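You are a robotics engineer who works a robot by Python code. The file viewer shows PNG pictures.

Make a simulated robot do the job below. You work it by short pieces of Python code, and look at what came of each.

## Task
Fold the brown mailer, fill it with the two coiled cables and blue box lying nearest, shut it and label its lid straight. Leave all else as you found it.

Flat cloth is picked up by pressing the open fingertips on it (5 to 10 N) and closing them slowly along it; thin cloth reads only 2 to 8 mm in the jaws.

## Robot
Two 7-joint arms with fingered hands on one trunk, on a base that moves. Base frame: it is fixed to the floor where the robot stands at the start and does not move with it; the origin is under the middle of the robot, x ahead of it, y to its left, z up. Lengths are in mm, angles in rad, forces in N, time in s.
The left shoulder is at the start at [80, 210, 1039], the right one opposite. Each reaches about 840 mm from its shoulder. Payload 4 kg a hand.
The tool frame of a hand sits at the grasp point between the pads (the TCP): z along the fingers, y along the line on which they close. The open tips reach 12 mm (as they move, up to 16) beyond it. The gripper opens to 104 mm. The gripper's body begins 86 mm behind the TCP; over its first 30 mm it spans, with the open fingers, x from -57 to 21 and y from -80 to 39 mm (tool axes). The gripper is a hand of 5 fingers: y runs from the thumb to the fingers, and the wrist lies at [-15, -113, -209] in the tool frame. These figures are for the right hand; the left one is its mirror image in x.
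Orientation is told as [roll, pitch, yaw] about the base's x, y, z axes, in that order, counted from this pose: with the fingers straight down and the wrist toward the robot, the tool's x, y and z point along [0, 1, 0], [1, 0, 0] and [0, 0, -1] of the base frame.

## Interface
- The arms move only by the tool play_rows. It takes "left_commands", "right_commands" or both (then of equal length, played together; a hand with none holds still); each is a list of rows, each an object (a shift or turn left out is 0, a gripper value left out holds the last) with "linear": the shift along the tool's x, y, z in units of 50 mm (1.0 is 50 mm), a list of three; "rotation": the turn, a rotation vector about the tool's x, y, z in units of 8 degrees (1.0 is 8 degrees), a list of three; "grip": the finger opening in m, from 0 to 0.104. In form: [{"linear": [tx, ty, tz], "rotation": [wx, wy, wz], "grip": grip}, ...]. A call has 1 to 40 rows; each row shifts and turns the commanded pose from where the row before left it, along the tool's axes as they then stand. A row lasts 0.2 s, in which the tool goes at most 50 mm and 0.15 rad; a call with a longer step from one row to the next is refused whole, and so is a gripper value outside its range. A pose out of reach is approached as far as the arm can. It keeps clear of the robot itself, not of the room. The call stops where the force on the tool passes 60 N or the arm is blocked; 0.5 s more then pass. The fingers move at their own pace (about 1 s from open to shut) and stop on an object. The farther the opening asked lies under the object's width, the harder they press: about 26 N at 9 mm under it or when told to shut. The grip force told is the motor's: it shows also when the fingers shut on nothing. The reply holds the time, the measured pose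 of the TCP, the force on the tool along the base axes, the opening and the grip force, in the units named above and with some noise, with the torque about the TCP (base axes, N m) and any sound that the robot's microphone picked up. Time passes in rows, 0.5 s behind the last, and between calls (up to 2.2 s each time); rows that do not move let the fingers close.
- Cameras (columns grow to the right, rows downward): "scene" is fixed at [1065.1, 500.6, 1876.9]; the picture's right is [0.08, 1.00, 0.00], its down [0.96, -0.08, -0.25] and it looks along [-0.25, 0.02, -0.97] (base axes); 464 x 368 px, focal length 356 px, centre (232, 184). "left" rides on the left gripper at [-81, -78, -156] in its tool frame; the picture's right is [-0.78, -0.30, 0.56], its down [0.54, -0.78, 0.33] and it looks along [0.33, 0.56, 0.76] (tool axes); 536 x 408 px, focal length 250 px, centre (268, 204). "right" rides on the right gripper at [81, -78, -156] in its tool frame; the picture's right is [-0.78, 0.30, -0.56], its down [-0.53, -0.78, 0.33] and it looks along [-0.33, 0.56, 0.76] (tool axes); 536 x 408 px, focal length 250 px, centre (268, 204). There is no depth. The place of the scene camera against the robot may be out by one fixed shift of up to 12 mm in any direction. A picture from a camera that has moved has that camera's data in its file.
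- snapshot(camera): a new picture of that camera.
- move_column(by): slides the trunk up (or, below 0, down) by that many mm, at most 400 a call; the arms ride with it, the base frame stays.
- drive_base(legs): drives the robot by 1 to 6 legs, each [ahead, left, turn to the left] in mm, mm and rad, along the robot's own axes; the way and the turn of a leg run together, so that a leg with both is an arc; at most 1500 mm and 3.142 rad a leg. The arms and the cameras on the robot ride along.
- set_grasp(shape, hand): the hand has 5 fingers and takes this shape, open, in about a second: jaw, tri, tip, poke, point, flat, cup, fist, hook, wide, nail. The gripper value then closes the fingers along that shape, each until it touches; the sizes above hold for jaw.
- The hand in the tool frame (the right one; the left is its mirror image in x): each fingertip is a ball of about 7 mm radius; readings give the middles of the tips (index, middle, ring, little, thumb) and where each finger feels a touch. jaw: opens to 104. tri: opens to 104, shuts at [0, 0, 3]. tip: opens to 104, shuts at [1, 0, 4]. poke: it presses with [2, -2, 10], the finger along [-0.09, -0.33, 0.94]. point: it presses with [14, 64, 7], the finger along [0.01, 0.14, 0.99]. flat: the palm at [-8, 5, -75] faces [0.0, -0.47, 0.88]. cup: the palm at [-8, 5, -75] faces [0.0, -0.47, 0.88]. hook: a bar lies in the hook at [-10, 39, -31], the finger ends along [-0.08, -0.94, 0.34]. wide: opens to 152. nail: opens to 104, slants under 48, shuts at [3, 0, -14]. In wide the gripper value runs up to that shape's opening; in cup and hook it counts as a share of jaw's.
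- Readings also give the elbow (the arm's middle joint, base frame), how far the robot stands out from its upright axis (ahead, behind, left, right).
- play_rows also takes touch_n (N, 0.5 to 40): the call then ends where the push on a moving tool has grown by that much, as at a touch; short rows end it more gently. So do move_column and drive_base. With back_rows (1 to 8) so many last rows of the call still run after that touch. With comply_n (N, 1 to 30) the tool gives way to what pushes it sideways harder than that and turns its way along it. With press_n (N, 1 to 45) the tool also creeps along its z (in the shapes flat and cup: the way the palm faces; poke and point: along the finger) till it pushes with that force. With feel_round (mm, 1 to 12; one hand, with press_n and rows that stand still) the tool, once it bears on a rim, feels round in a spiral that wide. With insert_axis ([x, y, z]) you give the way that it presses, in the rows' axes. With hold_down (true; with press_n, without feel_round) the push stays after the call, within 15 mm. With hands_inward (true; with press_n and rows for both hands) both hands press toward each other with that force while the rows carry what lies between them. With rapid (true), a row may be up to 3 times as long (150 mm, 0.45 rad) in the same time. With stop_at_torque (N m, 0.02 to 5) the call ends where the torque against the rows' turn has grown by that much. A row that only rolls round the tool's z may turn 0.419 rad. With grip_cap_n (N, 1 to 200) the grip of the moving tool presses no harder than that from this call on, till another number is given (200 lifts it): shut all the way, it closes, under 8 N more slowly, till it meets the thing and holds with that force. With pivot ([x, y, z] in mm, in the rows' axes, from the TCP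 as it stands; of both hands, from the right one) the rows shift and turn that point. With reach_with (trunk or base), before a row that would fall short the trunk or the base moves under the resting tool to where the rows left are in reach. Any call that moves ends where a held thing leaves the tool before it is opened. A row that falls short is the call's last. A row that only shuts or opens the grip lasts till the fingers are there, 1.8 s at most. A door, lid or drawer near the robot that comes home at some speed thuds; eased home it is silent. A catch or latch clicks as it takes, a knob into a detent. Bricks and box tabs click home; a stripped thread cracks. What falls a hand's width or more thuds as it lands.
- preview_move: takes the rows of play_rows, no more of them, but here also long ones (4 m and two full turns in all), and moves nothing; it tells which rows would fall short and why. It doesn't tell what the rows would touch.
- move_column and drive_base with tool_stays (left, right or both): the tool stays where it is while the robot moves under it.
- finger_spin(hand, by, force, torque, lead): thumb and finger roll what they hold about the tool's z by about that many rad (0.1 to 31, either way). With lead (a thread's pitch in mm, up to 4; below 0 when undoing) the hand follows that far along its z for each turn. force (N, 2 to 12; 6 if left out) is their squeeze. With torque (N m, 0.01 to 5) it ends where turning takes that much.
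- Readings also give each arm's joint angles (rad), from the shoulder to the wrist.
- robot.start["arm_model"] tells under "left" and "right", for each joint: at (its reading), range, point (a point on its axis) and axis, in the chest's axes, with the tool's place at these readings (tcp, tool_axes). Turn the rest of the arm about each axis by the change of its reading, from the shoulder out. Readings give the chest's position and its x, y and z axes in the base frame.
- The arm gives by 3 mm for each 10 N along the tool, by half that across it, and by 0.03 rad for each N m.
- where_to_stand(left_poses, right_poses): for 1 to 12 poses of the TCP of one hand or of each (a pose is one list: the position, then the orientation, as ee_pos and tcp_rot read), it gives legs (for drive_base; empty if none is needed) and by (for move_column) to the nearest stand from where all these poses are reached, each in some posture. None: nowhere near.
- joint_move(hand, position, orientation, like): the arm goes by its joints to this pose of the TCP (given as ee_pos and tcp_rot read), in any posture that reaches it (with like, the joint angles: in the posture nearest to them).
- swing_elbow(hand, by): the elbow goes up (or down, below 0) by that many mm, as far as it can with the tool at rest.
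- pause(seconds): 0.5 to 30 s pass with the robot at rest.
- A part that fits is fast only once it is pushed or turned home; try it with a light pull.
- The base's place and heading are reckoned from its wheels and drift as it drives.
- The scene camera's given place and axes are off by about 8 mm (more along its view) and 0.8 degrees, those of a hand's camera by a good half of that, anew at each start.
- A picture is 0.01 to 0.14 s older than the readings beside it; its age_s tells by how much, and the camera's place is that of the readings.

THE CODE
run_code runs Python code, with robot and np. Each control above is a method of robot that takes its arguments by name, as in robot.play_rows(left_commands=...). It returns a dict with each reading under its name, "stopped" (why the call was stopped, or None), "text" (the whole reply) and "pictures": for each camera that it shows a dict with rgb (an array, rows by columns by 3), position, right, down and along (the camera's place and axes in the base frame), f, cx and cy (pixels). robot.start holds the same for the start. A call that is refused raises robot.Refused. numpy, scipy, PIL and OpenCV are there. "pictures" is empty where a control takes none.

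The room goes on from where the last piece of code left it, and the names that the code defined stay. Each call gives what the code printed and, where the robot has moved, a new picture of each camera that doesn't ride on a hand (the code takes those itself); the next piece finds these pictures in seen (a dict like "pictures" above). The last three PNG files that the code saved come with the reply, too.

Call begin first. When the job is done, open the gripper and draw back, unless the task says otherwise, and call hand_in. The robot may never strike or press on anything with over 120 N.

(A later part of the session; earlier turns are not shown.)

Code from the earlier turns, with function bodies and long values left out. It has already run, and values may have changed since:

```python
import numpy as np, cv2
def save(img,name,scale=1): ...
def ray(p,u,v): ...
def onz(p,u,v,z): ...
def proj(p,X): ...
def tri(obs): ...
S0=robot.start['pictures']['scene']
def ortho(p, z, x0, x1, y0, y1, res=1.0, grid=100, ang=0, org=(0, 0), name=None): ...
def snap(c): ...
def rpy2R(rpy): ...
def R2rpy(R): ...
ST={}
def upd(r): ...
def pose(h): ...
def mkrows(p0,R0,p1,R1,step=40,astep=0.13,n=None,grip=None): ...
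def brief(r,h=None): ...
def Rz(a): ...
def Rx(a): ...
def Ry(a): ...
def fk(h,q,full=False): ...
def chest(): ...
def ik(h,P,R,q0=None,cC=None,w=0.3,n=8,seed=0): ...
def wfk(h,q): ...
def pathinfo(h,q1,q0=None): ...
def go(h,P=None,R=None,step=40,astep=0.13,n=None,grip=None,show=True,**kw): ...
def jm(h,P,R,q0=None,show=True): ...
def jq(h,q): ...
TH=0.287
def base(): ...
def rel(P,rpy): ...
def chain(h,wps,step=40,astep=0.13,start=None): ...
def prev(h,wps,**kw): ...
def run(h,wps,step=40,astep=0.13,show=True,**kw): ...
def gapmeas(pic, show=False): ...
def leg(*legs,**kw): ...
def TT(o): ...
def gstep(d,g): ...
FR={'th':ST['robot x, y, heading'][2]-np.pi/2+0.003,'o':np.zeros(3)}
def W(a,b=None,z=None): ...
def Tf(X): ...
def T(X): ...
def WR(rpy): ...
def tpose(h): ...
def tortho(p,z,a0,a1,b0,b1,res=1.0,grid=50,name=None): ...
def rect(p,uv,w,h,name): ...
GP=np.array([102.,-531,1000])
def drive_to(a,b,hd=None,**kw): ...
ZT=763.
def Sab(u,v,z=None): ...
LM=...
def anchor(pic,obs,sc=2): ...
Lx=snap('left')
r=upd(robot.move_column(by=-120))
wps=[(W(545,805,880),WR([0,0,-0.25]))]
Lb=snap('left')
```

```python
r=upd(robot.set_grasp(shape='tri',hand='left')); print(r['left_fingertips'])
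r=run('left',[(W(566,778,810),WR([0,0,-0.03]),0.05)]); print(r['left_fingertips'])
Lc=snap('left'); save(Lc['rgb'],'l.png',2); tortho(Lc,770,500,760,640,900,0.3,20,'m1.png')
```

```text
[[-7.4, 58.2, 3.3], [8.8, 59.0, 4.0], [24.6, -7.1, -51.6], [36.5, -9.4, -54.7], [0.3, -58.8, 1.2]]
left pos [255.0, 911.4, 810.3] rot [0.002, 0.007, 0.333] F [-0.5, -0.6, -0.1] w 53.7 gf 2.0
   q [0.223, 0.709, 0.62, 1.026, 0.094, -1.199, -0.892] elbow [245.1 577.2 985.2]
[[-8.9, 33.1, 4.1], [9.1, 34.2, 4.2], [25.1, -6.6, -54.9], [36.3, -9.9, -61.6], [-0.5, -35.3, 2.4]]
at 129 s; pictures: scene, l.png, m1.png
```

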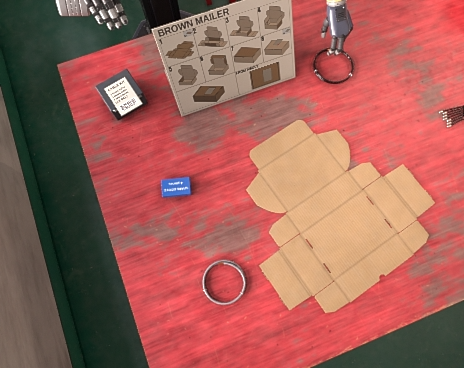

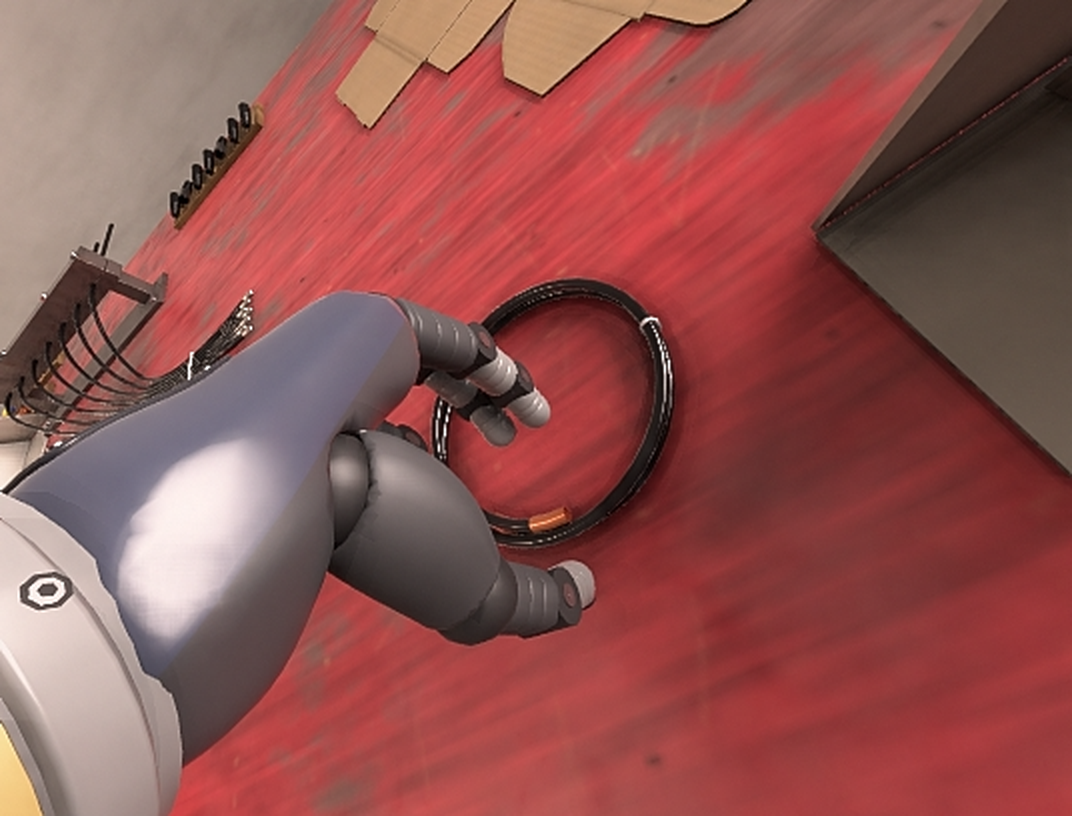

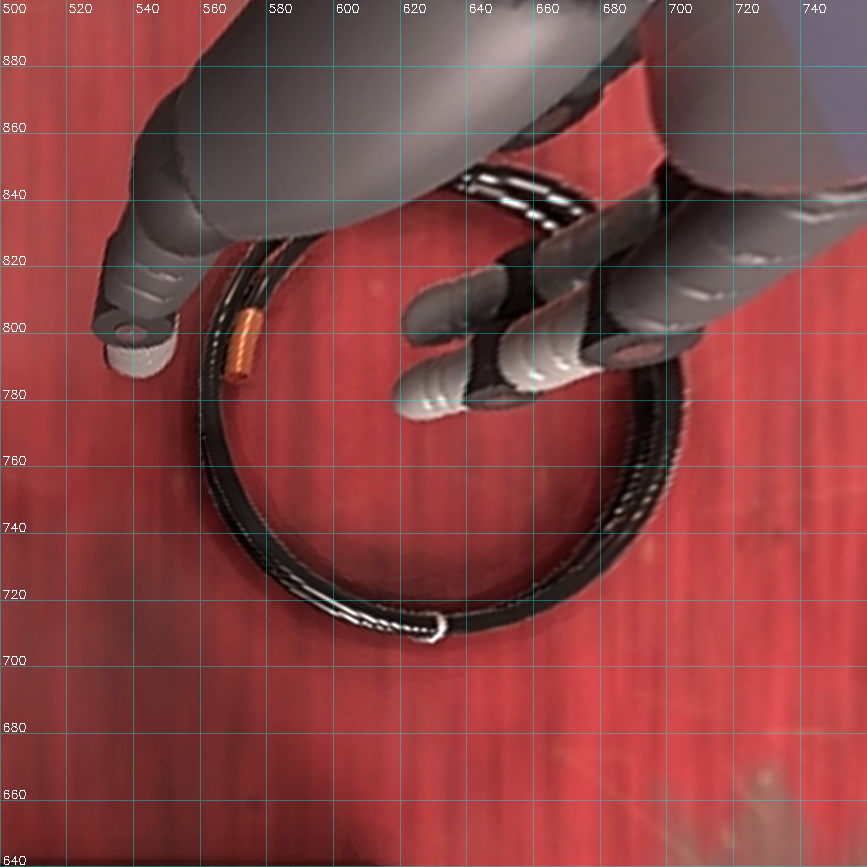

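```python
r=run('left',[(W(564,775,765),WR([0,0,-0.05]),0.04)],step=4,touch_n=3)
print(r['text']); p,_=tpose('left'); print(p)
```

```text
left pos [254.5, 912.6, 771.3] rot [-0.004, -0.002, 0.312] F [0.2, -0.4, 1.2] w 40.2 gf 0.1
STOPPED stopped in row 12 (left hand): the force on the tool changed by as much as was asked; the commanded pose now lies on the row's line, as far along as the tool got
left_touch [None, [13.0, 26.3, 12.3], None, None, None]
   q [0.255, 0.696, 0.621, 0.908, 0.141, -1.096, -0.967] elbow [242.9 581.4 979.1]
clock: 131.4
left_ee_pos: [254.5, 912.6, 771.3]
left_tcp_rot: [-0.004, -0.002, 0.312]
left_force: [0.2, -0.4, 1.2]
left_ft_torque: [-0.01, -0.01, 0.02]
left_grip_width: 40.2
left_grip_force: 0.1
left_shape: tri
left_fingertips: [[-9.3, 27.2, 4.0], [9.0, 26.9, 4.4], [25.1, -6.6, -54.9], [36.2, -7.2, -61.2], [0.4, -27.2, 3.1]]
left_touch: [-, [13.0, 26.3, 12.3], -, -, -]
left_joint angles: [0.255, 0.696, 0.621, 0.908, 0.141, -1.096, -0.967]
left_elbow: [22.2, 614.6, 979.1]
right_ee_pos: [401.2, 295.3, 1139.9]
right_tcp_rot: [0.001, -0.503, 0.503]
right_force: [0.5, 0.2, 0.7]
right_ft_torque: [-0.01, -0.01, -0.02]
right_grip_width: 103.7
right_grip_force: 0.0
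right_shape: jaw
right_fingertips: [[5.6, 58.2, 2.8], [-11.3, 58.6, 4.2], [-28.3, 59.0, 0.2], [-42.7, 57.7, -19.0], [0.4, -58.9, 0.8]]
right_joint angles: [0.515, 0.691, -0.415, 2.302, 0.37, -1.726, 0.194]
right_elbow: [209.5, 101.1, 982.0]
left joints allow a turn about the tool's z of: [0.698, -1.92]
trunk travel left (down, up): [-598.0, 242.0]
robot x, y, heading: [-122.3, 291.5, 0.401]
stands out: [655.0, 270.0, 502.0, 365.0]
chest position: [-118.6, 292.2, 1224.0]
chest axes: [[0.9206, 0.3905, -0.0027], [-0.3905, 0.9206, -0.0003], [0.0023, 0.0013, 1.0]]
stopped in row 12 (left hand): the force on the tool changed by as much as was asked; the commanded pose now lies on the row's line, as far along as the tool got
[565.12283311 778.67592164 771.3       ]
at 131 s; pictures: scene
```

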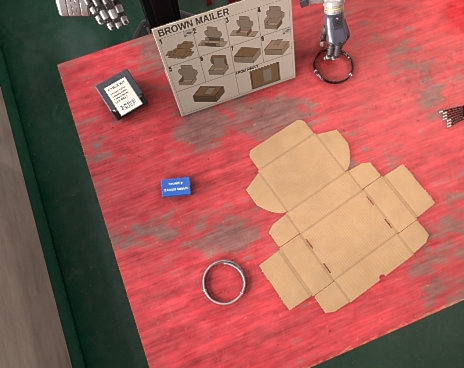

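```python
ZT=760.
def grip(h,g,n=1,**kw):
    r=upd(robot.play_rows(**{h+'_commands':[{'grip':float(g)}]*n},**kw)); brief(r,h); return r
def shift(h,d,n=None,step=10,show=True,grip=None,**kw):
    # d in table frame
    p,R=pose(h); rows=mkrows(p,R,p+Rz(FR['th'])@np.array(d,float),R,step=step,n=n,grip=grip)
    r=upd(robot.play_rows(**{h+'_commands':rows},**kw))
    if show: tb(r,h)
    return r
def tb(r,h):
    p,e=tpose(h); print(h,'T',np.round(p,1),np.round(e,3),'F',np.round(Rz(-FR['th'])@np.array(r[h+'_force']),1),'w',r[h+'_grip_width'],'gf',r[h+'_grip_force'],'touch',r.get(h+'_touch'))
    if r['stopped']: print('  STOPPED',r['stopped'])
    for l in r['text'].split('\n'):
        if any(s in l for s in('reach','sound','heard','click','thud','microphone')): print('   !!',l)
shift('left',[0,0,1.0])
grip('left',0.0,grip_cap_n=18)
shift('left',[0,0,40],step=8)
Lc=snap('left'); save(Lc['rgb'],'l.png',2)
```

```text
left T [564.9 778.6 771.3] [-0.004 -0.002 -0.047] F [0.1 0.9 0.3] w 40.0 gf 0.0 touch [None, [12.5, 26.7, 12.4], None, None, None]
left pos [254.3, 912.4, 771.4] rot [-0.004, 0.0, 0.312] F [-0.3, -0.5, 0.7] w 15.5 gf 0.1
left_touch [None, None, None, None, [-4.5, -21.7, 11.7]]
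left T [564.5 778.7 810.9] [-0.002  0.    -0.047] F [-0.5 -0.2 -0.5] w 4.4 gf 18.0 touch [[-10.4, 3.3, 2.6], [10.8, 3.3, 2.6], None, None, [0.1, -6.0, 2.7]]
at 134 s; pictures: scene, l.png
```

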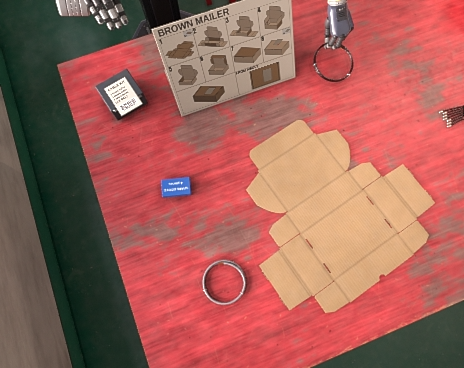

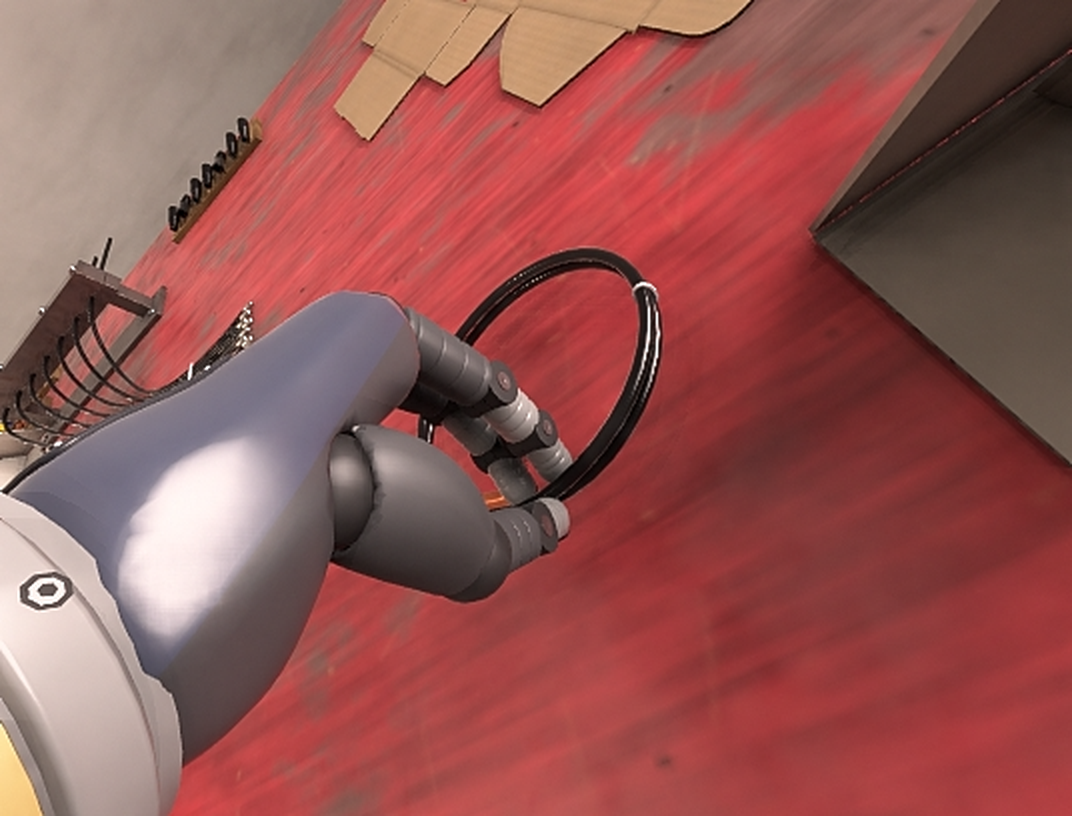

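```python
r=upd(robot.move_column(by=120)); tb(r,'left')
wps=[(W(540,780,1130),WR([0,-0.1,0.0])),rel([470,220,1200],[0,-0.3,-0.1])]
if prev('left',wps): r=run('left',wps,step=25,astep=0.08); tb(r,'left')
print(r['stands out'])
drive_to(-30,0,np.pi/2)
tb(ST,'left')
```

```text
left T [565.3 778.5 930.5] [-0.003  0.002 -0.048] F [-0.1 -0.8 -0.1] w 3.6 gf 17.9 touch [[-9.8, 2.9, 3.1], [10.5, 3.0, 2.9], None, None, [0.1, -6.3, 3.0]]
12 every row is in reach
left pos [222.4, 675.2, 1201.2] rot [-0.001, -0.304, 0.296] F [-0.6, -0.4, -0.8] w 3.4 gf 17.7
left_touch [[-9.8, 2.6, 2.5], [9.3, 2.1, 2.0], None, None, [-1.3, -6.9, 3.9]]
   q [-0.257, 0.623, 0.504, 2.255, 0.049, -1.911, -0.372] elbow [ 219.4  494.8 1089.4]
left T [ 451.6  567.7 1201.2] [-0.001 -0.304 -0.063] F [-0.7 -0.2 -0.8] w 3.4 gf 17.7 touch [[-9.8, 2.6, 2.5], [9.3, 2.1, 2.0], None, None, [-1.3, -6.9, 3.9]]
[547.0, 270.0, 300.0, 365.0]
base [-24.5  -5.3] 1.5927 stopped None dt 5.9 [546.0, 270.0, 301.0, 365.0]
left T [-259.8  451.5 1201.4] [-0.002 -0.303  1.486] F [-0.3 -0.1 -1.7] w 3.7 gf 17.6 touch [[-9.8, 3.6, 3.1], [8.7, 2.1, 3.5], None, None, [-0.7, -7.6, 2.5]]
at 146 s; pictures: scene
```

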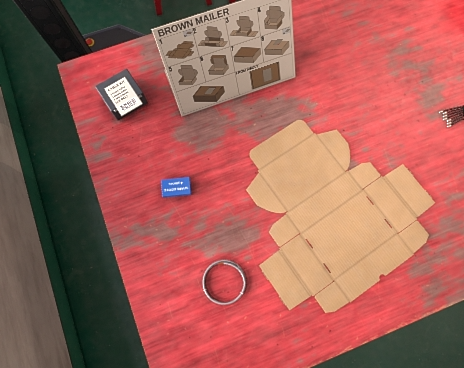

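```python
drive_to(-50,-280,np.pi/2)
P,R=rel(GP,[0,0.152,-1.122])
wps=[rel([420,-380,1150],[0,-0.3,-0.4]),(P,R)]
if prev('right',wps): run('right',wps)
g=gapmeas(snap('right'),True)
```

```text
base [ -58.9 -291.2] 1.5727 stopped None dt 2.8 [547.0, 270.0, 300.0, 365.0]
16 every row is in reach
right pos [508.3, -24.7, 1001.2] rot [0.002, 0.156, 0.81] F [0.5, -0.4, 0.2] w 103.7 gf 0.0
left_touch [[-10.1, 2.1, 3.4], [9.9, 2.2, 2.9], None, None, [-0.6, -7.2, 3.0]]
   q [1.401, 0.127, 0.311, 2.037, 0.234, -1.737, -0.503] elbow [ 171.3 -199.8 1045. ]
{'table': (np.float64(0.0315), np.float64(152.9)), 'skirt_top': (np.float64(0.0309), np.float64(-405.6)), 'skirt_bot': (np.float64(0.0319), np.float64(-342.7))}
at 153 s; pictures: scene, m1.png
```

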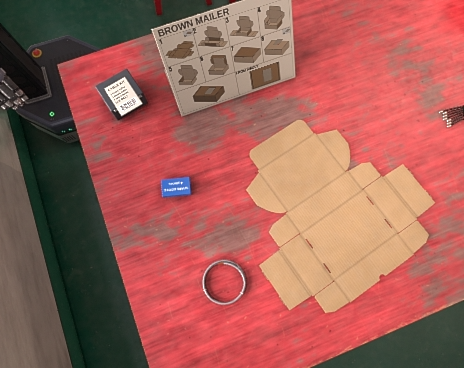

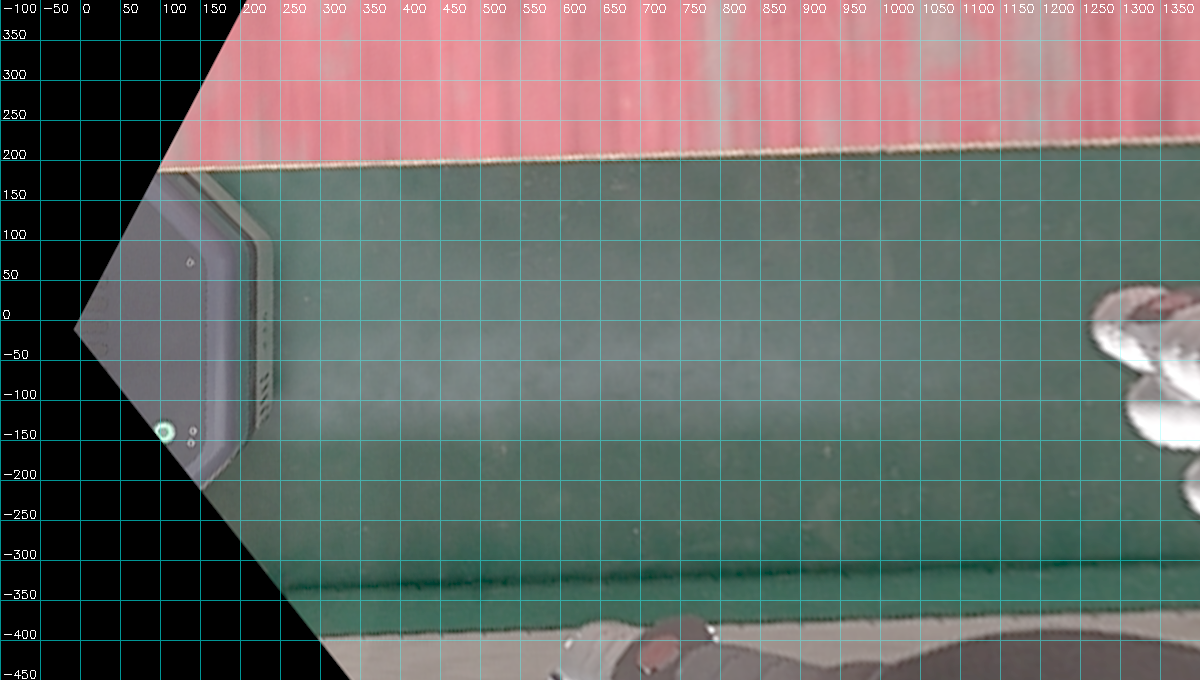

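```python
leg([-55,0,0.028]); g=gapmeas(snap('right'))
def gstep(d,g,gain=0.5):
    sl=np.median([g['table'][0],g['skirt_top'][0],g['skirt_bot'][0]])
    off=(g['skirt_top'][1]+600*(g['skirt_top'][0]-sl)+335)
    r=leg([gain*off+sl*d,-d,0.4*sl if abs(sl)>0.006 else 0])
    return r,gapmeas(snap('right'),True)
for d in (80,100,100,100,100,100,100,100,100,100,100):
    t0=ST['clock']; r,g=gstep(d,g)
    if r['stopped'] or ST['clock']-t0>2.6 or abs(g['skirt_top'][1]+335)>14: break
tb(ST,'left')
```

```text
moved [-56.   -2.9] 0.032 stopped None dt 1.5 []
{'table': (np.float64(0.0001), np.float64(208.9)), 'skirt_top': (np.float64(0.0019), np.float64(-346.2)), 'skirt_bot': (np.float64(0.0027), np.float64(-288.3))}
moved [ -2.3 -82.4] 0.004 stopped None dt 1.7 []
{'table': (np.float64(-0.0015), np.float64(209.1)), 'skirt_top': (np.float64(-0.001), np.float64(-344.5)), 'skirt_bot': (np.float64(0.0009), np.float64(-288.3))}
moved [  -4.1 -102.6] -0.002 stopped None dt 1.7 []
{'table': (np.float64(-0.0016), np.float64(215.1)), 'skirt_top': (np.float64(0.002), np.float64(-337.2)), 'skirt_bot': (np.float64(0.0019), np.float64(-280.4))}
moved [  -5.7 -103.5] 0.006 stopped None dt 1.8 []
{'table': (np.float64(-0.0091), np.float64(223.0)), 'skirt_top': (np.float64(-0.0045), np.float64(-332.7)), 'skirt_bot': (np.float64(-0.0037), np.float64(-275.9))}
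moved [  3.9 -97.4] -0.001 stopped None dt 1.7 []
{'table': (np.float64(-0.0077), np.float64(219.6)), 'skirt_top': (np.float64(0.0015), np.float64(-336.6)), 'skirt_bot': (np.float64(0.0003), np.float64(-278.8))}
moved [  -6.7 -108.3] -0.002 stopped None dt 1.6 []
{'table': (np.float64(0.0005), np.float64(226.6)), 'skirt_top': (np.float64(0.0022), np.float64(-325.4)), 'skirt_bot': (np.float64(0.0054), np.float64(-270.7))}
moved [  11.9 -101.2] 0.003 stopped None dt 1.7 []
{'table': (np.float64(-0.0), np.float64(214.0)), 'skirt_top': (np.float64(0.0007), np.float64(-338.6)), 'skirt_bot': (np.float64(0.0009), np.float64(-281.4))}
moved [  -3.6 -100.2] 0.004 stopped None dt 1.7 []
{'table': (np.float64(-0.0005), np.float64(217.3)), 'skirt_top': (np.float64(-0.0016), np.float64(-332.4)), 'skirt_bot': (np.float64(0.0003), np.float64(-276.5))}
moved [   1.9 -104.7] 0.003 stopped None dt 1.7 []
{'table': (np.float64(0.0046), np.float64(212.9)), 'skirt_top': (np.float64(-0.0002), np.float64(-337.0)), 'skirt_bot': (np.float64(-0.0017), np.float64(-278.7))}
moved [ -2.7 -95.2] -0.002 stopped None dt 1.7 []
{'table': (np.float64(0.1511), np.float64(145.2)), 'skirt_top': (np.float64(-0.0013), np.float64(-331.3)), 'skirt_bot': (np.float64(0.0024), np.float64(-276.8))}
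moved [   0.4 -101. ] 0.0 stopped None dt 1.7 []
{'table': (np.float64(0.3132), np.float64(77.5)), 'skirt_top': (np.float64(-0.0014), np.float64(-330.6)), 'skirt_bot': (np.float64(0.0017), np.float64(-275.3))}
moved [   5.4 -104.9] 0.003 stopped None dt 1.7 []
{'skirt_top': (np.float64(0.0017), np.float64(-336.7)), 'skirt_bot': (np.float64(0.0023), np.float64(-279.5))}
left T [ 802.6  151.5 1202.3] [ 0.004 -0.303  1.517] F [ 0.3  0.1 -1.4] w 4.0 gf 18.1 touch [[-8.5, 1.9, 2.8], [8.8, 2.9, 2.4], None, None, [0.3, -6.8, 2.9]]
at 173 s; pictures: scene, m1.png
```

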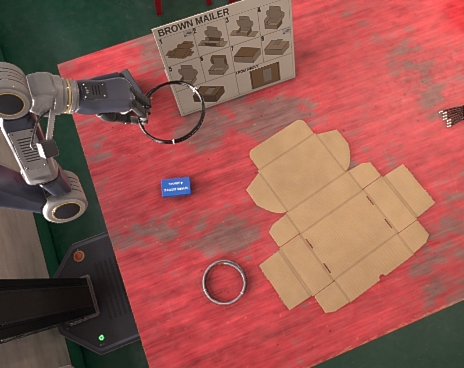

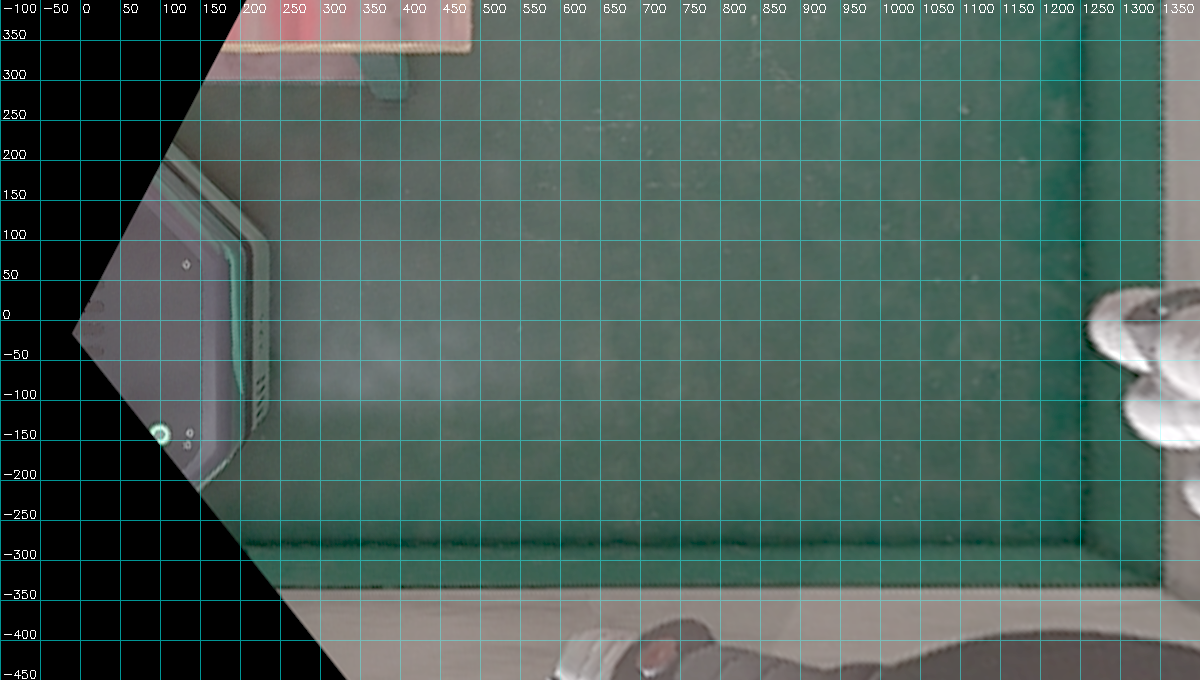

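```python
Lx=snap('left'); save(Lx['rgb'],'l.png',2)
b,h=base(); FR['th']=h-np.pi/2+0.001; FR['o']=b-Rz(FR['th'])@np.array([1020,-355,0.])
tb(ST,'left')
r=upd(robot.move_column(by=-60)); print(T(r['left_elbow']),T(r['right_elbow']),T(r['right_ee_pos']))
wps=[(W(950,50,1000),WR([0,0,1.2])),(W(1045,-55,820),WR([0,0,1.0]))]
if prev('left',wps): r=run('left',wps,step=25,astep=0.08); tb(r,'left')
Lx=snap('left'); save(Lx['rgb'],'l.png',2)
```

```text
left T [ 801.3  111.1 1202.3] [ 0.004 -0.303  1.466] F [ 0.3  0.1 -1.4] w 4.0 gf 18.1 touch [[-8.5, 1.9, 2.8], [8.8, 2.9, 2.4], None, None, [0.3, -6.8, 2.9]]
[ 858.8 -124.4 1029.8] [1242.4 -265.6  985. ] [1548.2 -254.6  941. ]
12 every row is in reach
left pos [988.6, 353.6, 819.8] rot [-0.001, 0.004, 1.409] F [-0.3, 0.6, -1.2] w 4.3 gf 17.6
left_touch [[-9.1, 3.0, 3.0], [10.9, 3.6, 3.5], None, None, [-0.3, -7.2, 3.0]]
   q [-0.908, -0.236, 0.014, 1.852, -0.222, -1.007, 0.382] elbow [ 738.4 -330.9  996.7]
left T [1046.3  -55.9  819.8] [-0.001  0.004  0.999] F [-0.   0.7 -1.2] w 4.3 gf 17.6 touch [[-9.1, 3.0, 3.0], [10.9, 3.6, 3.5], None, None, [-0.3, -7.2, 3.0]]
at 180 s; pictures: scene, l.png
```

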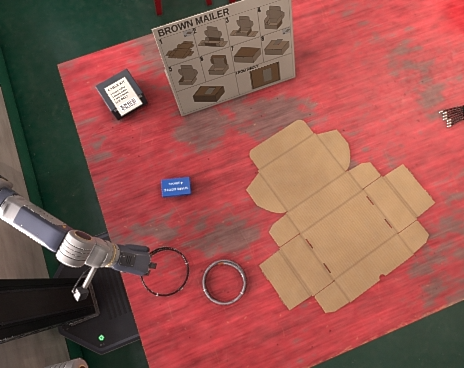

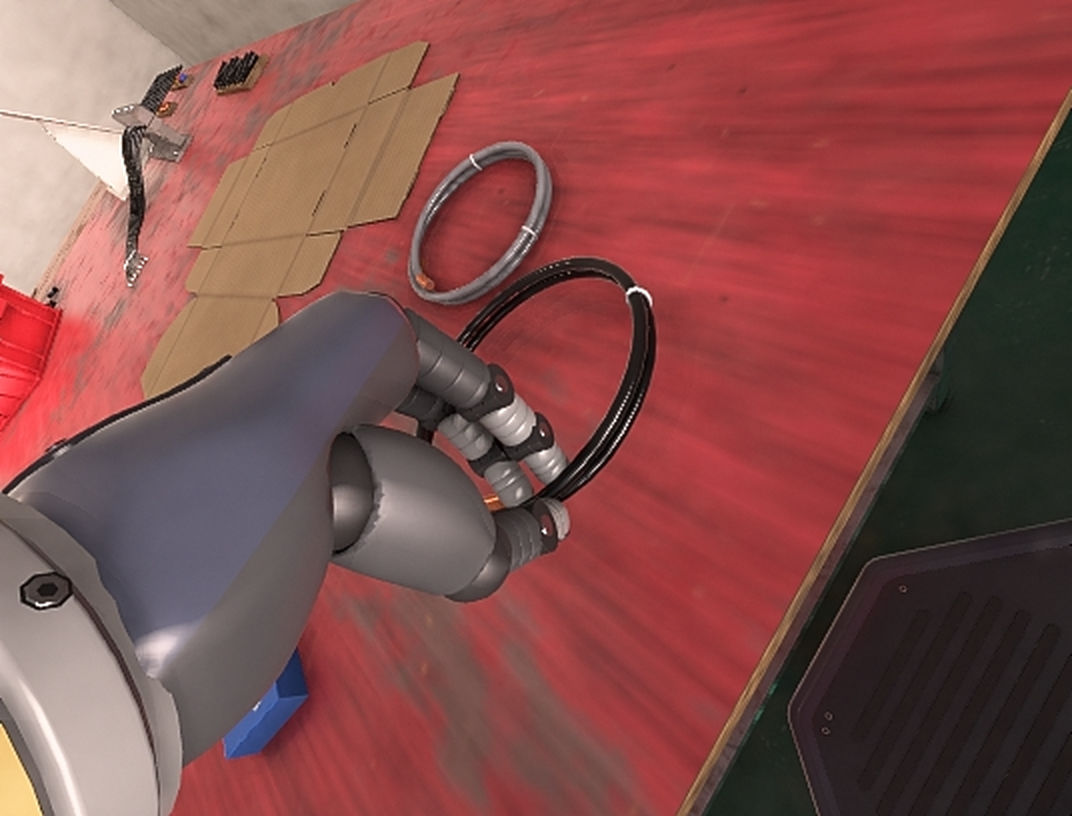

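```python
r=run('left',[(W(1140,-70,790),WR([0,0,0.85]))],step=25,show=False); tb(r,'left')
r=shift('left',[0,0,-22],step=3,touch_n=3)
r=grip('left',0.04,n=3)
r=shift('left',[0,0,100],step=20)
wps=[(W(900,20,930),WR([0,0,1.4]),0.104)]
if prev('left',wps): r=run('left',wps,show=False); tb(r,'left')
Lx=snap('left'); save(Lx['rgb'],'l.png',2)
```

```text
left T [1137.5  -69.7  788. ] [ 0.004 -0.01   0.847] F [ 0.7 -0.5 -0.1] w 5.3 gf 18.5 touch [[-9.1, 2.1, 3.4], [10.6, 2.7, 2.8], None, None, [1.1, -6.7, 3.1]]
left T [1138.9  -69.1  772.4] [ 0.001 -0.003  0.848] F [-0.1  0.7  0.4] w 4.2 gf 17.7 touch [[-8.1, 0.8, 3.3], [8.8, 1.4, 2.3], None, None, [0.2, -7.9, 2.2]]
  STOPPED stopped in row 8 (left hand): the force on the tool changed by as much as was asked; the commanded pose now lies on the row's line, as far along as the tool got
left pos [1078.9, 378.4, 772.5] rot [0.001, -0.003, 1.258] F [0.2, 0.5, -0.4] w 40.9 gf 0.1
left T [1139.3  -70.1  872.5] [ 0.001 -0.003  0.848] F [ 0.4  0.9 -0.2] w 40.9 gf 0.1 touch None
7 every row is in reach
left T [898.8  18.7 929.4] [-1.000e-03  0.000e+00  1.398e+00] F [-0.6  0.3 -0.3] w 97.2 gf 0.1 touch None
at 189 s; pictures: scene, l.png
```

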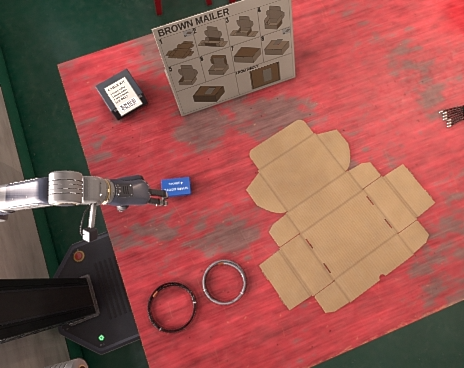

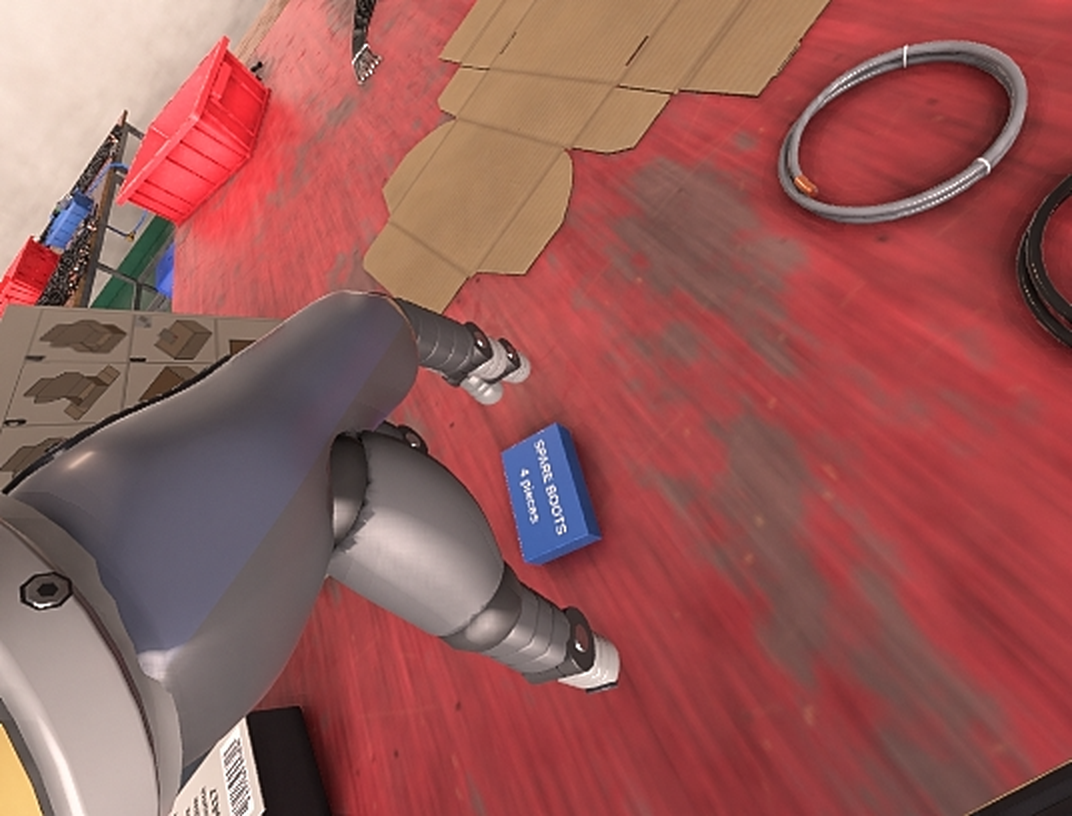

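```python
for z in (780,785):
    print(z,[T(onz(Lx,u/2,v/2,z))[:2] for u,v in [(501,451),(555,422),(587,533),(526,561)]])
print('bottom',[T(onz(Lx,u/2,v/2,760))[:2] for u,v in [(570,428),(602,540),(541,564)]])
tortho(Lx,783,740,940,20,220,0.3,20,'m1.png')
```

```text
780 [array([830.9, 161.8]), array([882.2, 147.3]), array([858.7,  61.1]), array([808.2,  73.8])]
785 [array([833.2, 158. ]), array([883.6, 143.7]), array([860.5,  58.9]), array([810.8,  71.4])]
bottom [array([884.3, 147.4]), array([858.5,  58.8]), array([807.8,  73.7])]
at 189 s; pictures: m1.png
```

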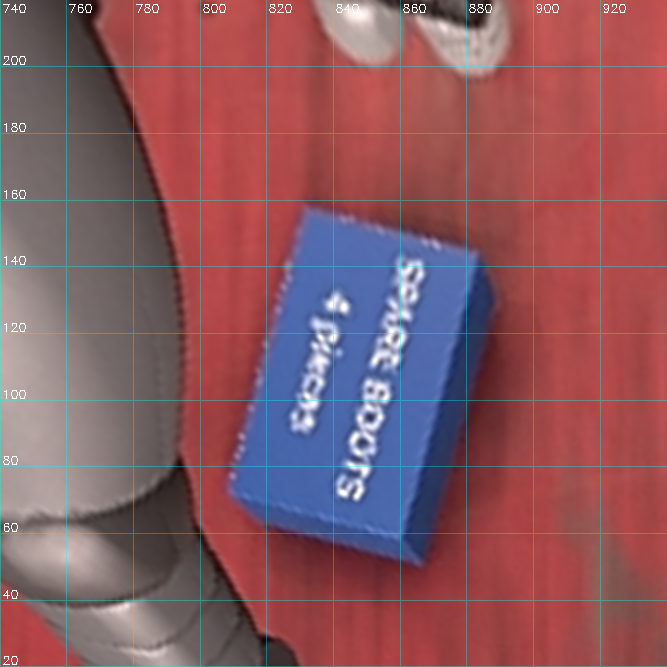

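```python
r=run('left',[(W(845,110,815),WR([0,0,1.31]),0.104)],show=False); tb(r,'left'); print(r['left_fingertips'])
Lx=snap('left'); save(Lx['rgb'],'l.png',2); tortho(Lx,781,740,940,20,220,0.3,20,'m1.png')
```

```text
left T [844.8 111.7 814.3] [-0.000e+00 -1.000e-03  1.313e+00] F [-0.6 -0.3  0.7] w 97.2 gf 0.1 touch None
[[-8.4, 57.7, 3.0], [8.2, 57.8, 4.3], [25.2, -7.2, -56.0], [35.6, -7.8, -61.7], [0.0, -60.1, 0.5]]
at 192 s; pictures: scene, l.png, m1.png
```

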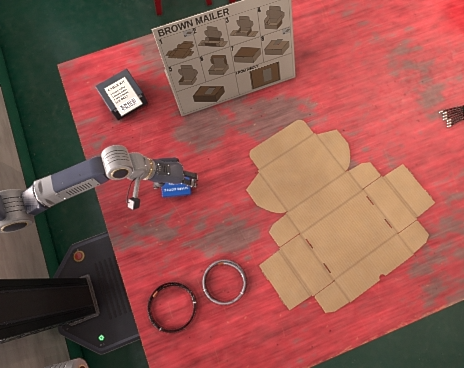

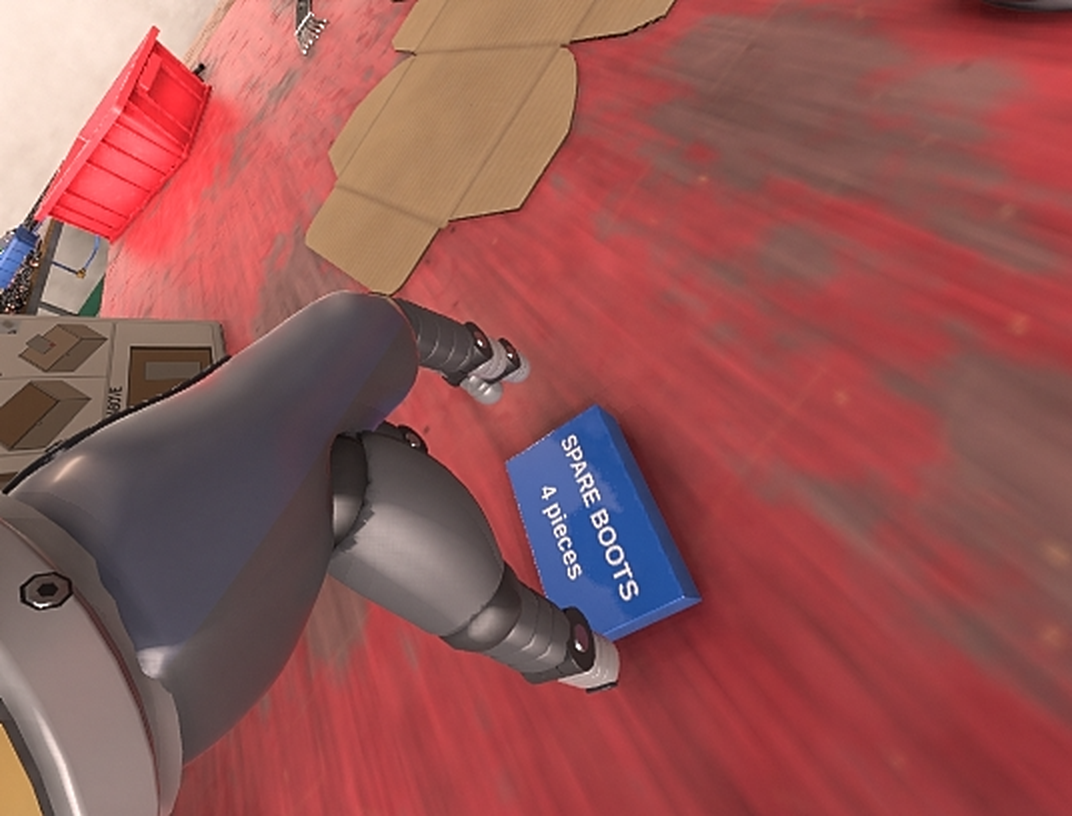

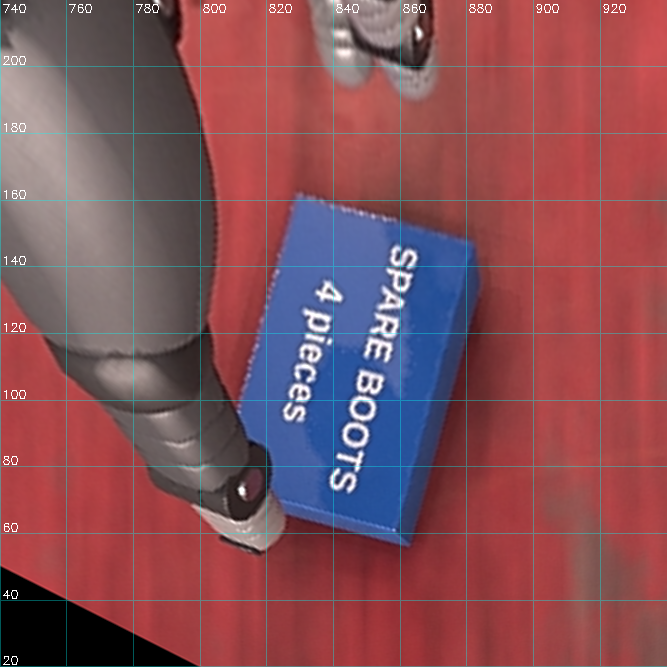

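```python
r=shift('left',[0,0,-40],step=5,touch_n=2.5)
if not r['stopped']:
    grip('left',0.07,n=4,grip_cap_n=14)
    shift('left',[0,0,60],step=12)
Lx=snap('left'); save(Lx['rgb'],'l.png',2)
```

```text
left T [844.8 110.9 775.5] [0.000e+00 1.000e-03 1.313e+00] F [ 0.5 -0.1  0.3] w 97.2 gf 0.1 touch None
left pos [737.3, 426.4, 775.5] rot [0.0, 0.001, 1.723] F [-0.3, 0.1, 0.0] w 86.6 gf 13.7
left_touch [[-9.2, 46.4, -2.4], [9.1, 46.7, 4.1], None, None, [0.3, -42.7, 1.0]]
left T [845.9 110.5 835. ] [0.000e+00 1.000e-03 1.313e+00] F [-0.2 -0.   0.4] w 86.6 gf 14.6 touch [[-9.3, 46.6, -1.9], [8.8, 46.0, 4.3], None, None, [-0.7, -43.2, 1.1]]
at 200 s; pictures: scene, l.png
```

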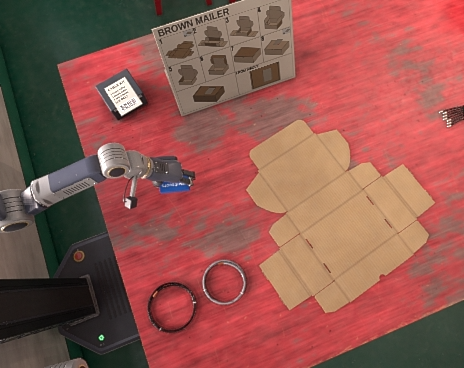

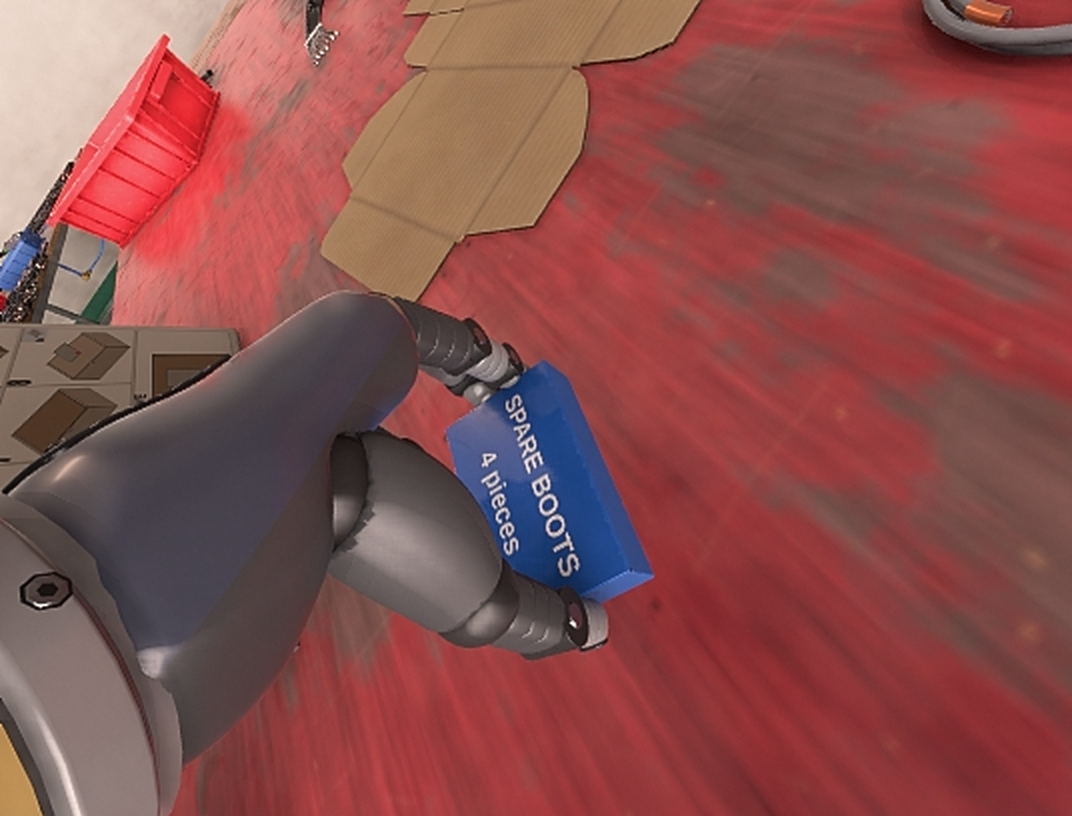

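```python
r=upd(robot.move_column(by=60))
g=gapmeas(snap('right'))
def gstep(d,g,gain=0.5):
    sl=np.median([g['skirt_top'][0],g['skirt_bot'][0]])
    off=(g['skirt_top'][1]+400*(g['skirt_top'][0]-sl)+335)
    r=leg([gain*off+sl*d,-d,0.4*sl if abs(sl)>0.006 else 0])
    return r,gapmeas(snap('right'),True)
for d in (100,100,100,100,100):
    t0=ST['clock']; r,g=gstep(d,g)
    if r['stopped'] or ST['clock']-t0>2.6 or abs(g['skirt_top'][1]+335)>14: break
tb(ST,'left'); print(T(base()[0]))
Lx=snap('left'); save(Lx['rgb'],'l.png',2)
```

```text
{'skirt_top': (np.float64(-0.0001), np.float64(-335.6)), 'skirt_bot': (np.float64(0.0011), np.float64(-279.0))}
moved [  0.7 -98.3] 0.005 stopped None dt 1.7 []
{'skirt_top': (np.float64(-0.0019), np.float64(-335.8)), 'skirt_bot': (np.float64(-0.0037), np.float64(-277.3))}
moved [   0.5 -106.7] 0.002 stopped None dt 1.7 []
{'skirt_top': (np.float64(-0.0018), np.float64(-335.6)), 'skirt_bot': (np.float64(-0.0035), np.float64(-277.3))}
moved [   2.3 -100.9] 0.005 stopped None dt 1.7 []
{'skirt_top': (np.float64(-0.0098), np.float64(-334.6)), 'skirt_bot': (np.float64(-0.0439), np.float64(-257.8))}
moved [  -5.8 -100.2] -0.016 stopped None dt 1.7 []
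{'skirt_top': (np.float64(-0.0643), np.float64(-292.5)), 'skirt_bot': (np.float64(-0.0823), np.float64(-223.4))}
left T [1255.8  112.2  895.7] [ 3.000e-03 -1.000e-03  1.307e+00] F [ 0.5 -0.  -0.9] w 85.9 gf 14.4 touch [[-8.6, 46.3, -2.2], [9.0, 46.1, 3.9], None, None, [-0.8, -41.9, 1.2]]
[1426.  -355.2    0. ]
at 208 s; pictures: scene, m1.png, l.png
```

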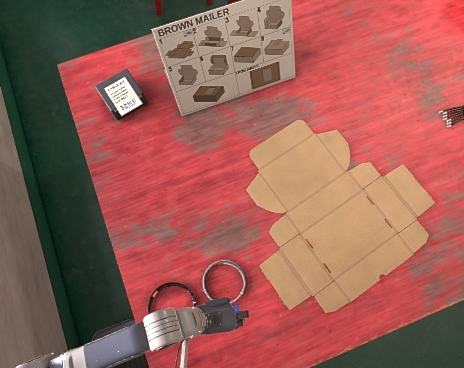

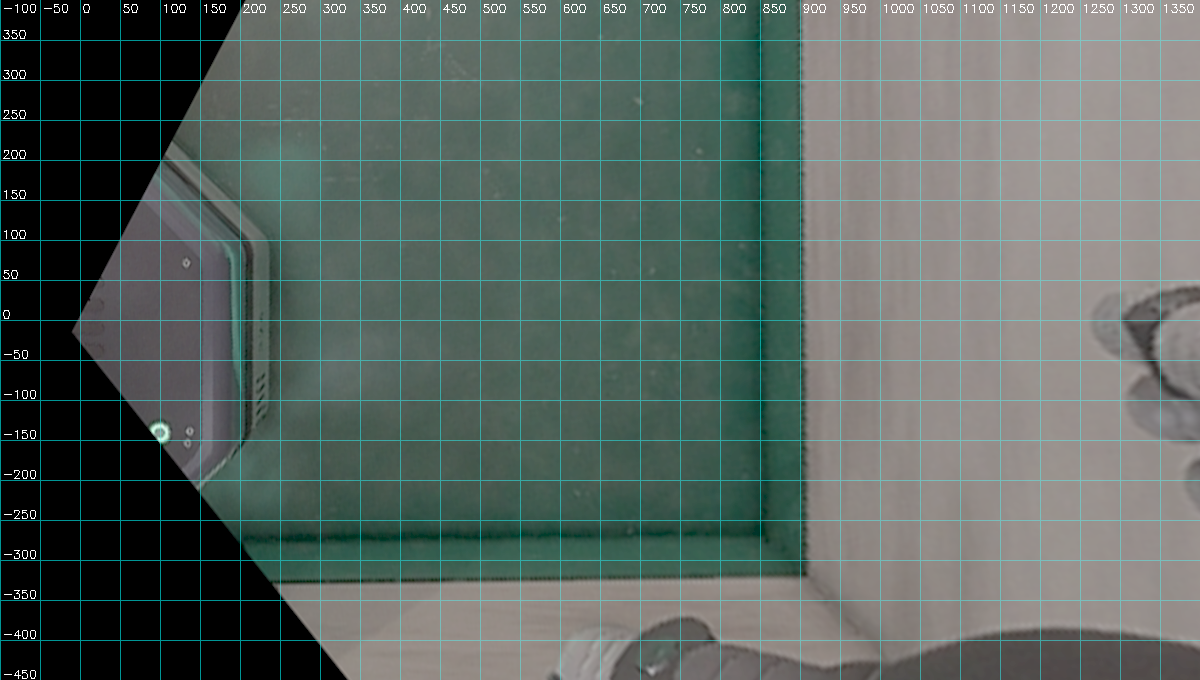

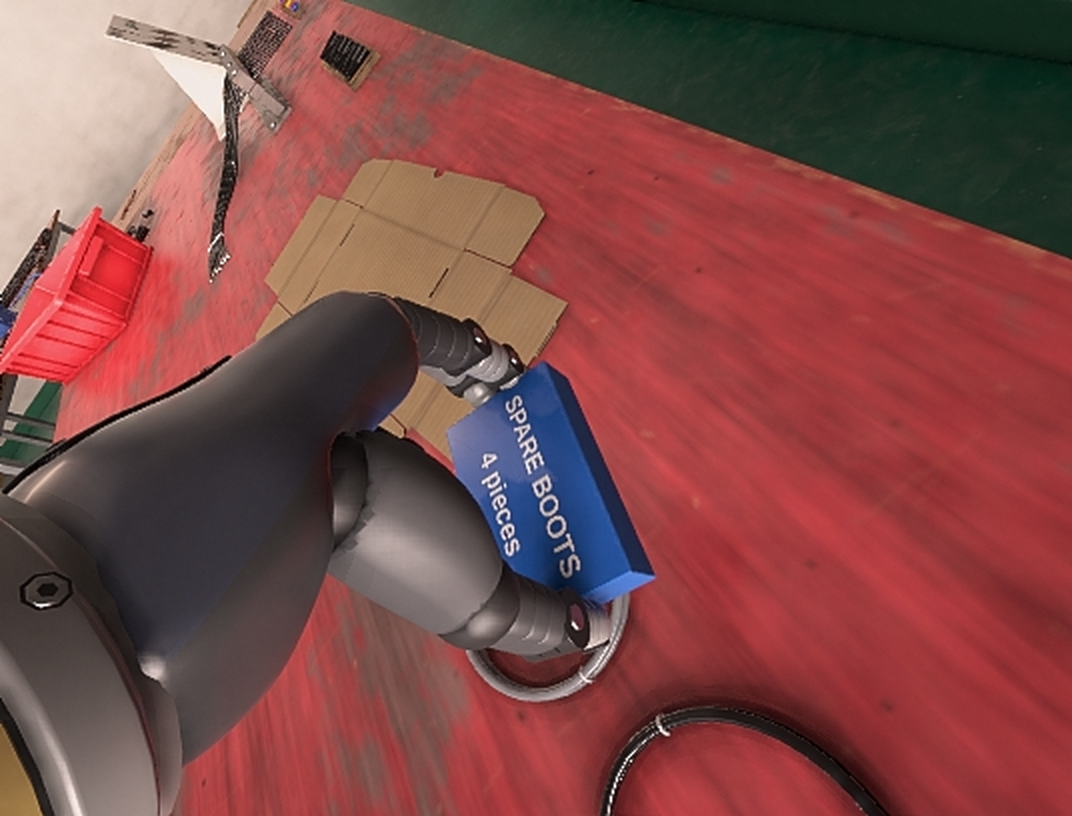

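```python
r=upd(robot.move_column(by=-60))
r=run('left',[(W(1350,-10,800),WR([0,0,1.57]))],step=25,show=False); tb(r,'left')
r=shift('left',[0,0,-32],step=3,touch_n=3)
r=grip('left',0.104,n=3)
r=shift('left',[0,0,120],step=20)
r=upd(robot.move_column(by=60))
run('right',[rel([400,-350,1100],[0,-0.3,-0.4]),rel([480,-190,1150],[0,-0.4,0.1])]); 
run('left',[rel([480,190,1150],[0,-0.4,-0.1])]); print(ST['stands out'])
```

```text
left T [1348.2  -10.7  802.4] [ 0.000e+00 -1.000e-03  1.574e+00] F [ 0.4  0.7 -0.7] w 86.5 gf 14.0 touch [[-8.4, 45.8, -1.8], [9.0, 46.6, 4.0], None, None, [-0.2, -43.2, 1.1]]
left T [1349.7  -10.   775. ] [0.    0.    1.571] F [ 1.  -0.4  0.9] w 85.1 gf 13.9 touch [[-7.6, 46.4, -0.6], [9.1, 45.6, 4.2], None, None, [0.2, -42.9, 0.9]]
  STOPPED stopped in row 11 (left hand): the force on the tool changed by as much as was asked; the commanded pose now lies on the row's line, as far along as the tool got
left pos [1248.5, 516.8, 775.0] rot [0.0, -0.002, 1.981] F [0.0, 0.4, 0.4] w 102.8 gf 0.1
left T [1349.4   -9.3  892.5] [-0.002 -0.002  1.571] F [-0.2  0.4 -0.3] w 102.8 gf 0.2 touch None
right pos [1441.1, 745.5, 1152.9] rot [-0.006, -0.399, 2.078] F [-0.7, 0.0, -0.1] w 103.7 gf 0.1
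   q [0.572, 0.265, -0.55, 2.274, 0.185, -1.443, 0.024] elbow [1677.  -228.  1047.8]
left pos [1091.2, 599.1, 1151.4] rot [0.0, -0.391, 1.87] F [0.2, 0.0, -0.2] w 102.8 gf 0.1
   q [-0.271, 0.264, 0.349, 2.255, 0.103, -1.48, -0.176] elbow [1240.2 -218.  1047.7]
[549.0, 270.0, 289.0, 304.0]
at 225 s; pictures: scene
```

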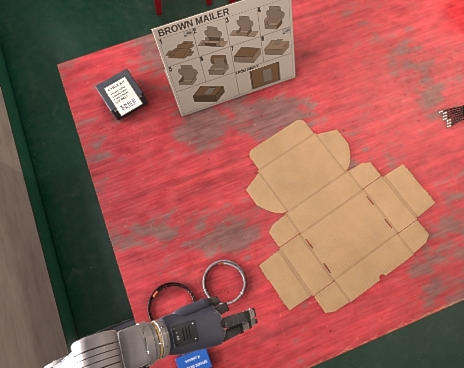

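```python
leg([5,-120,0]); leg([60,-290,0])
Rx_=snap('right'); save(Rx_['rgb'],'r.png',1.5)
tortho(Rx_,0,1300,2400,-300,1500,2,100,'m1.png')
```

```text
moved [  10.  -116.6] 0.008 stopped None dt 1.8 []
moved [  60.7 -294.7] 0.001 stopped None dt 2.5 []
at 229 s; pictures: scene, r.png, m1.png
```

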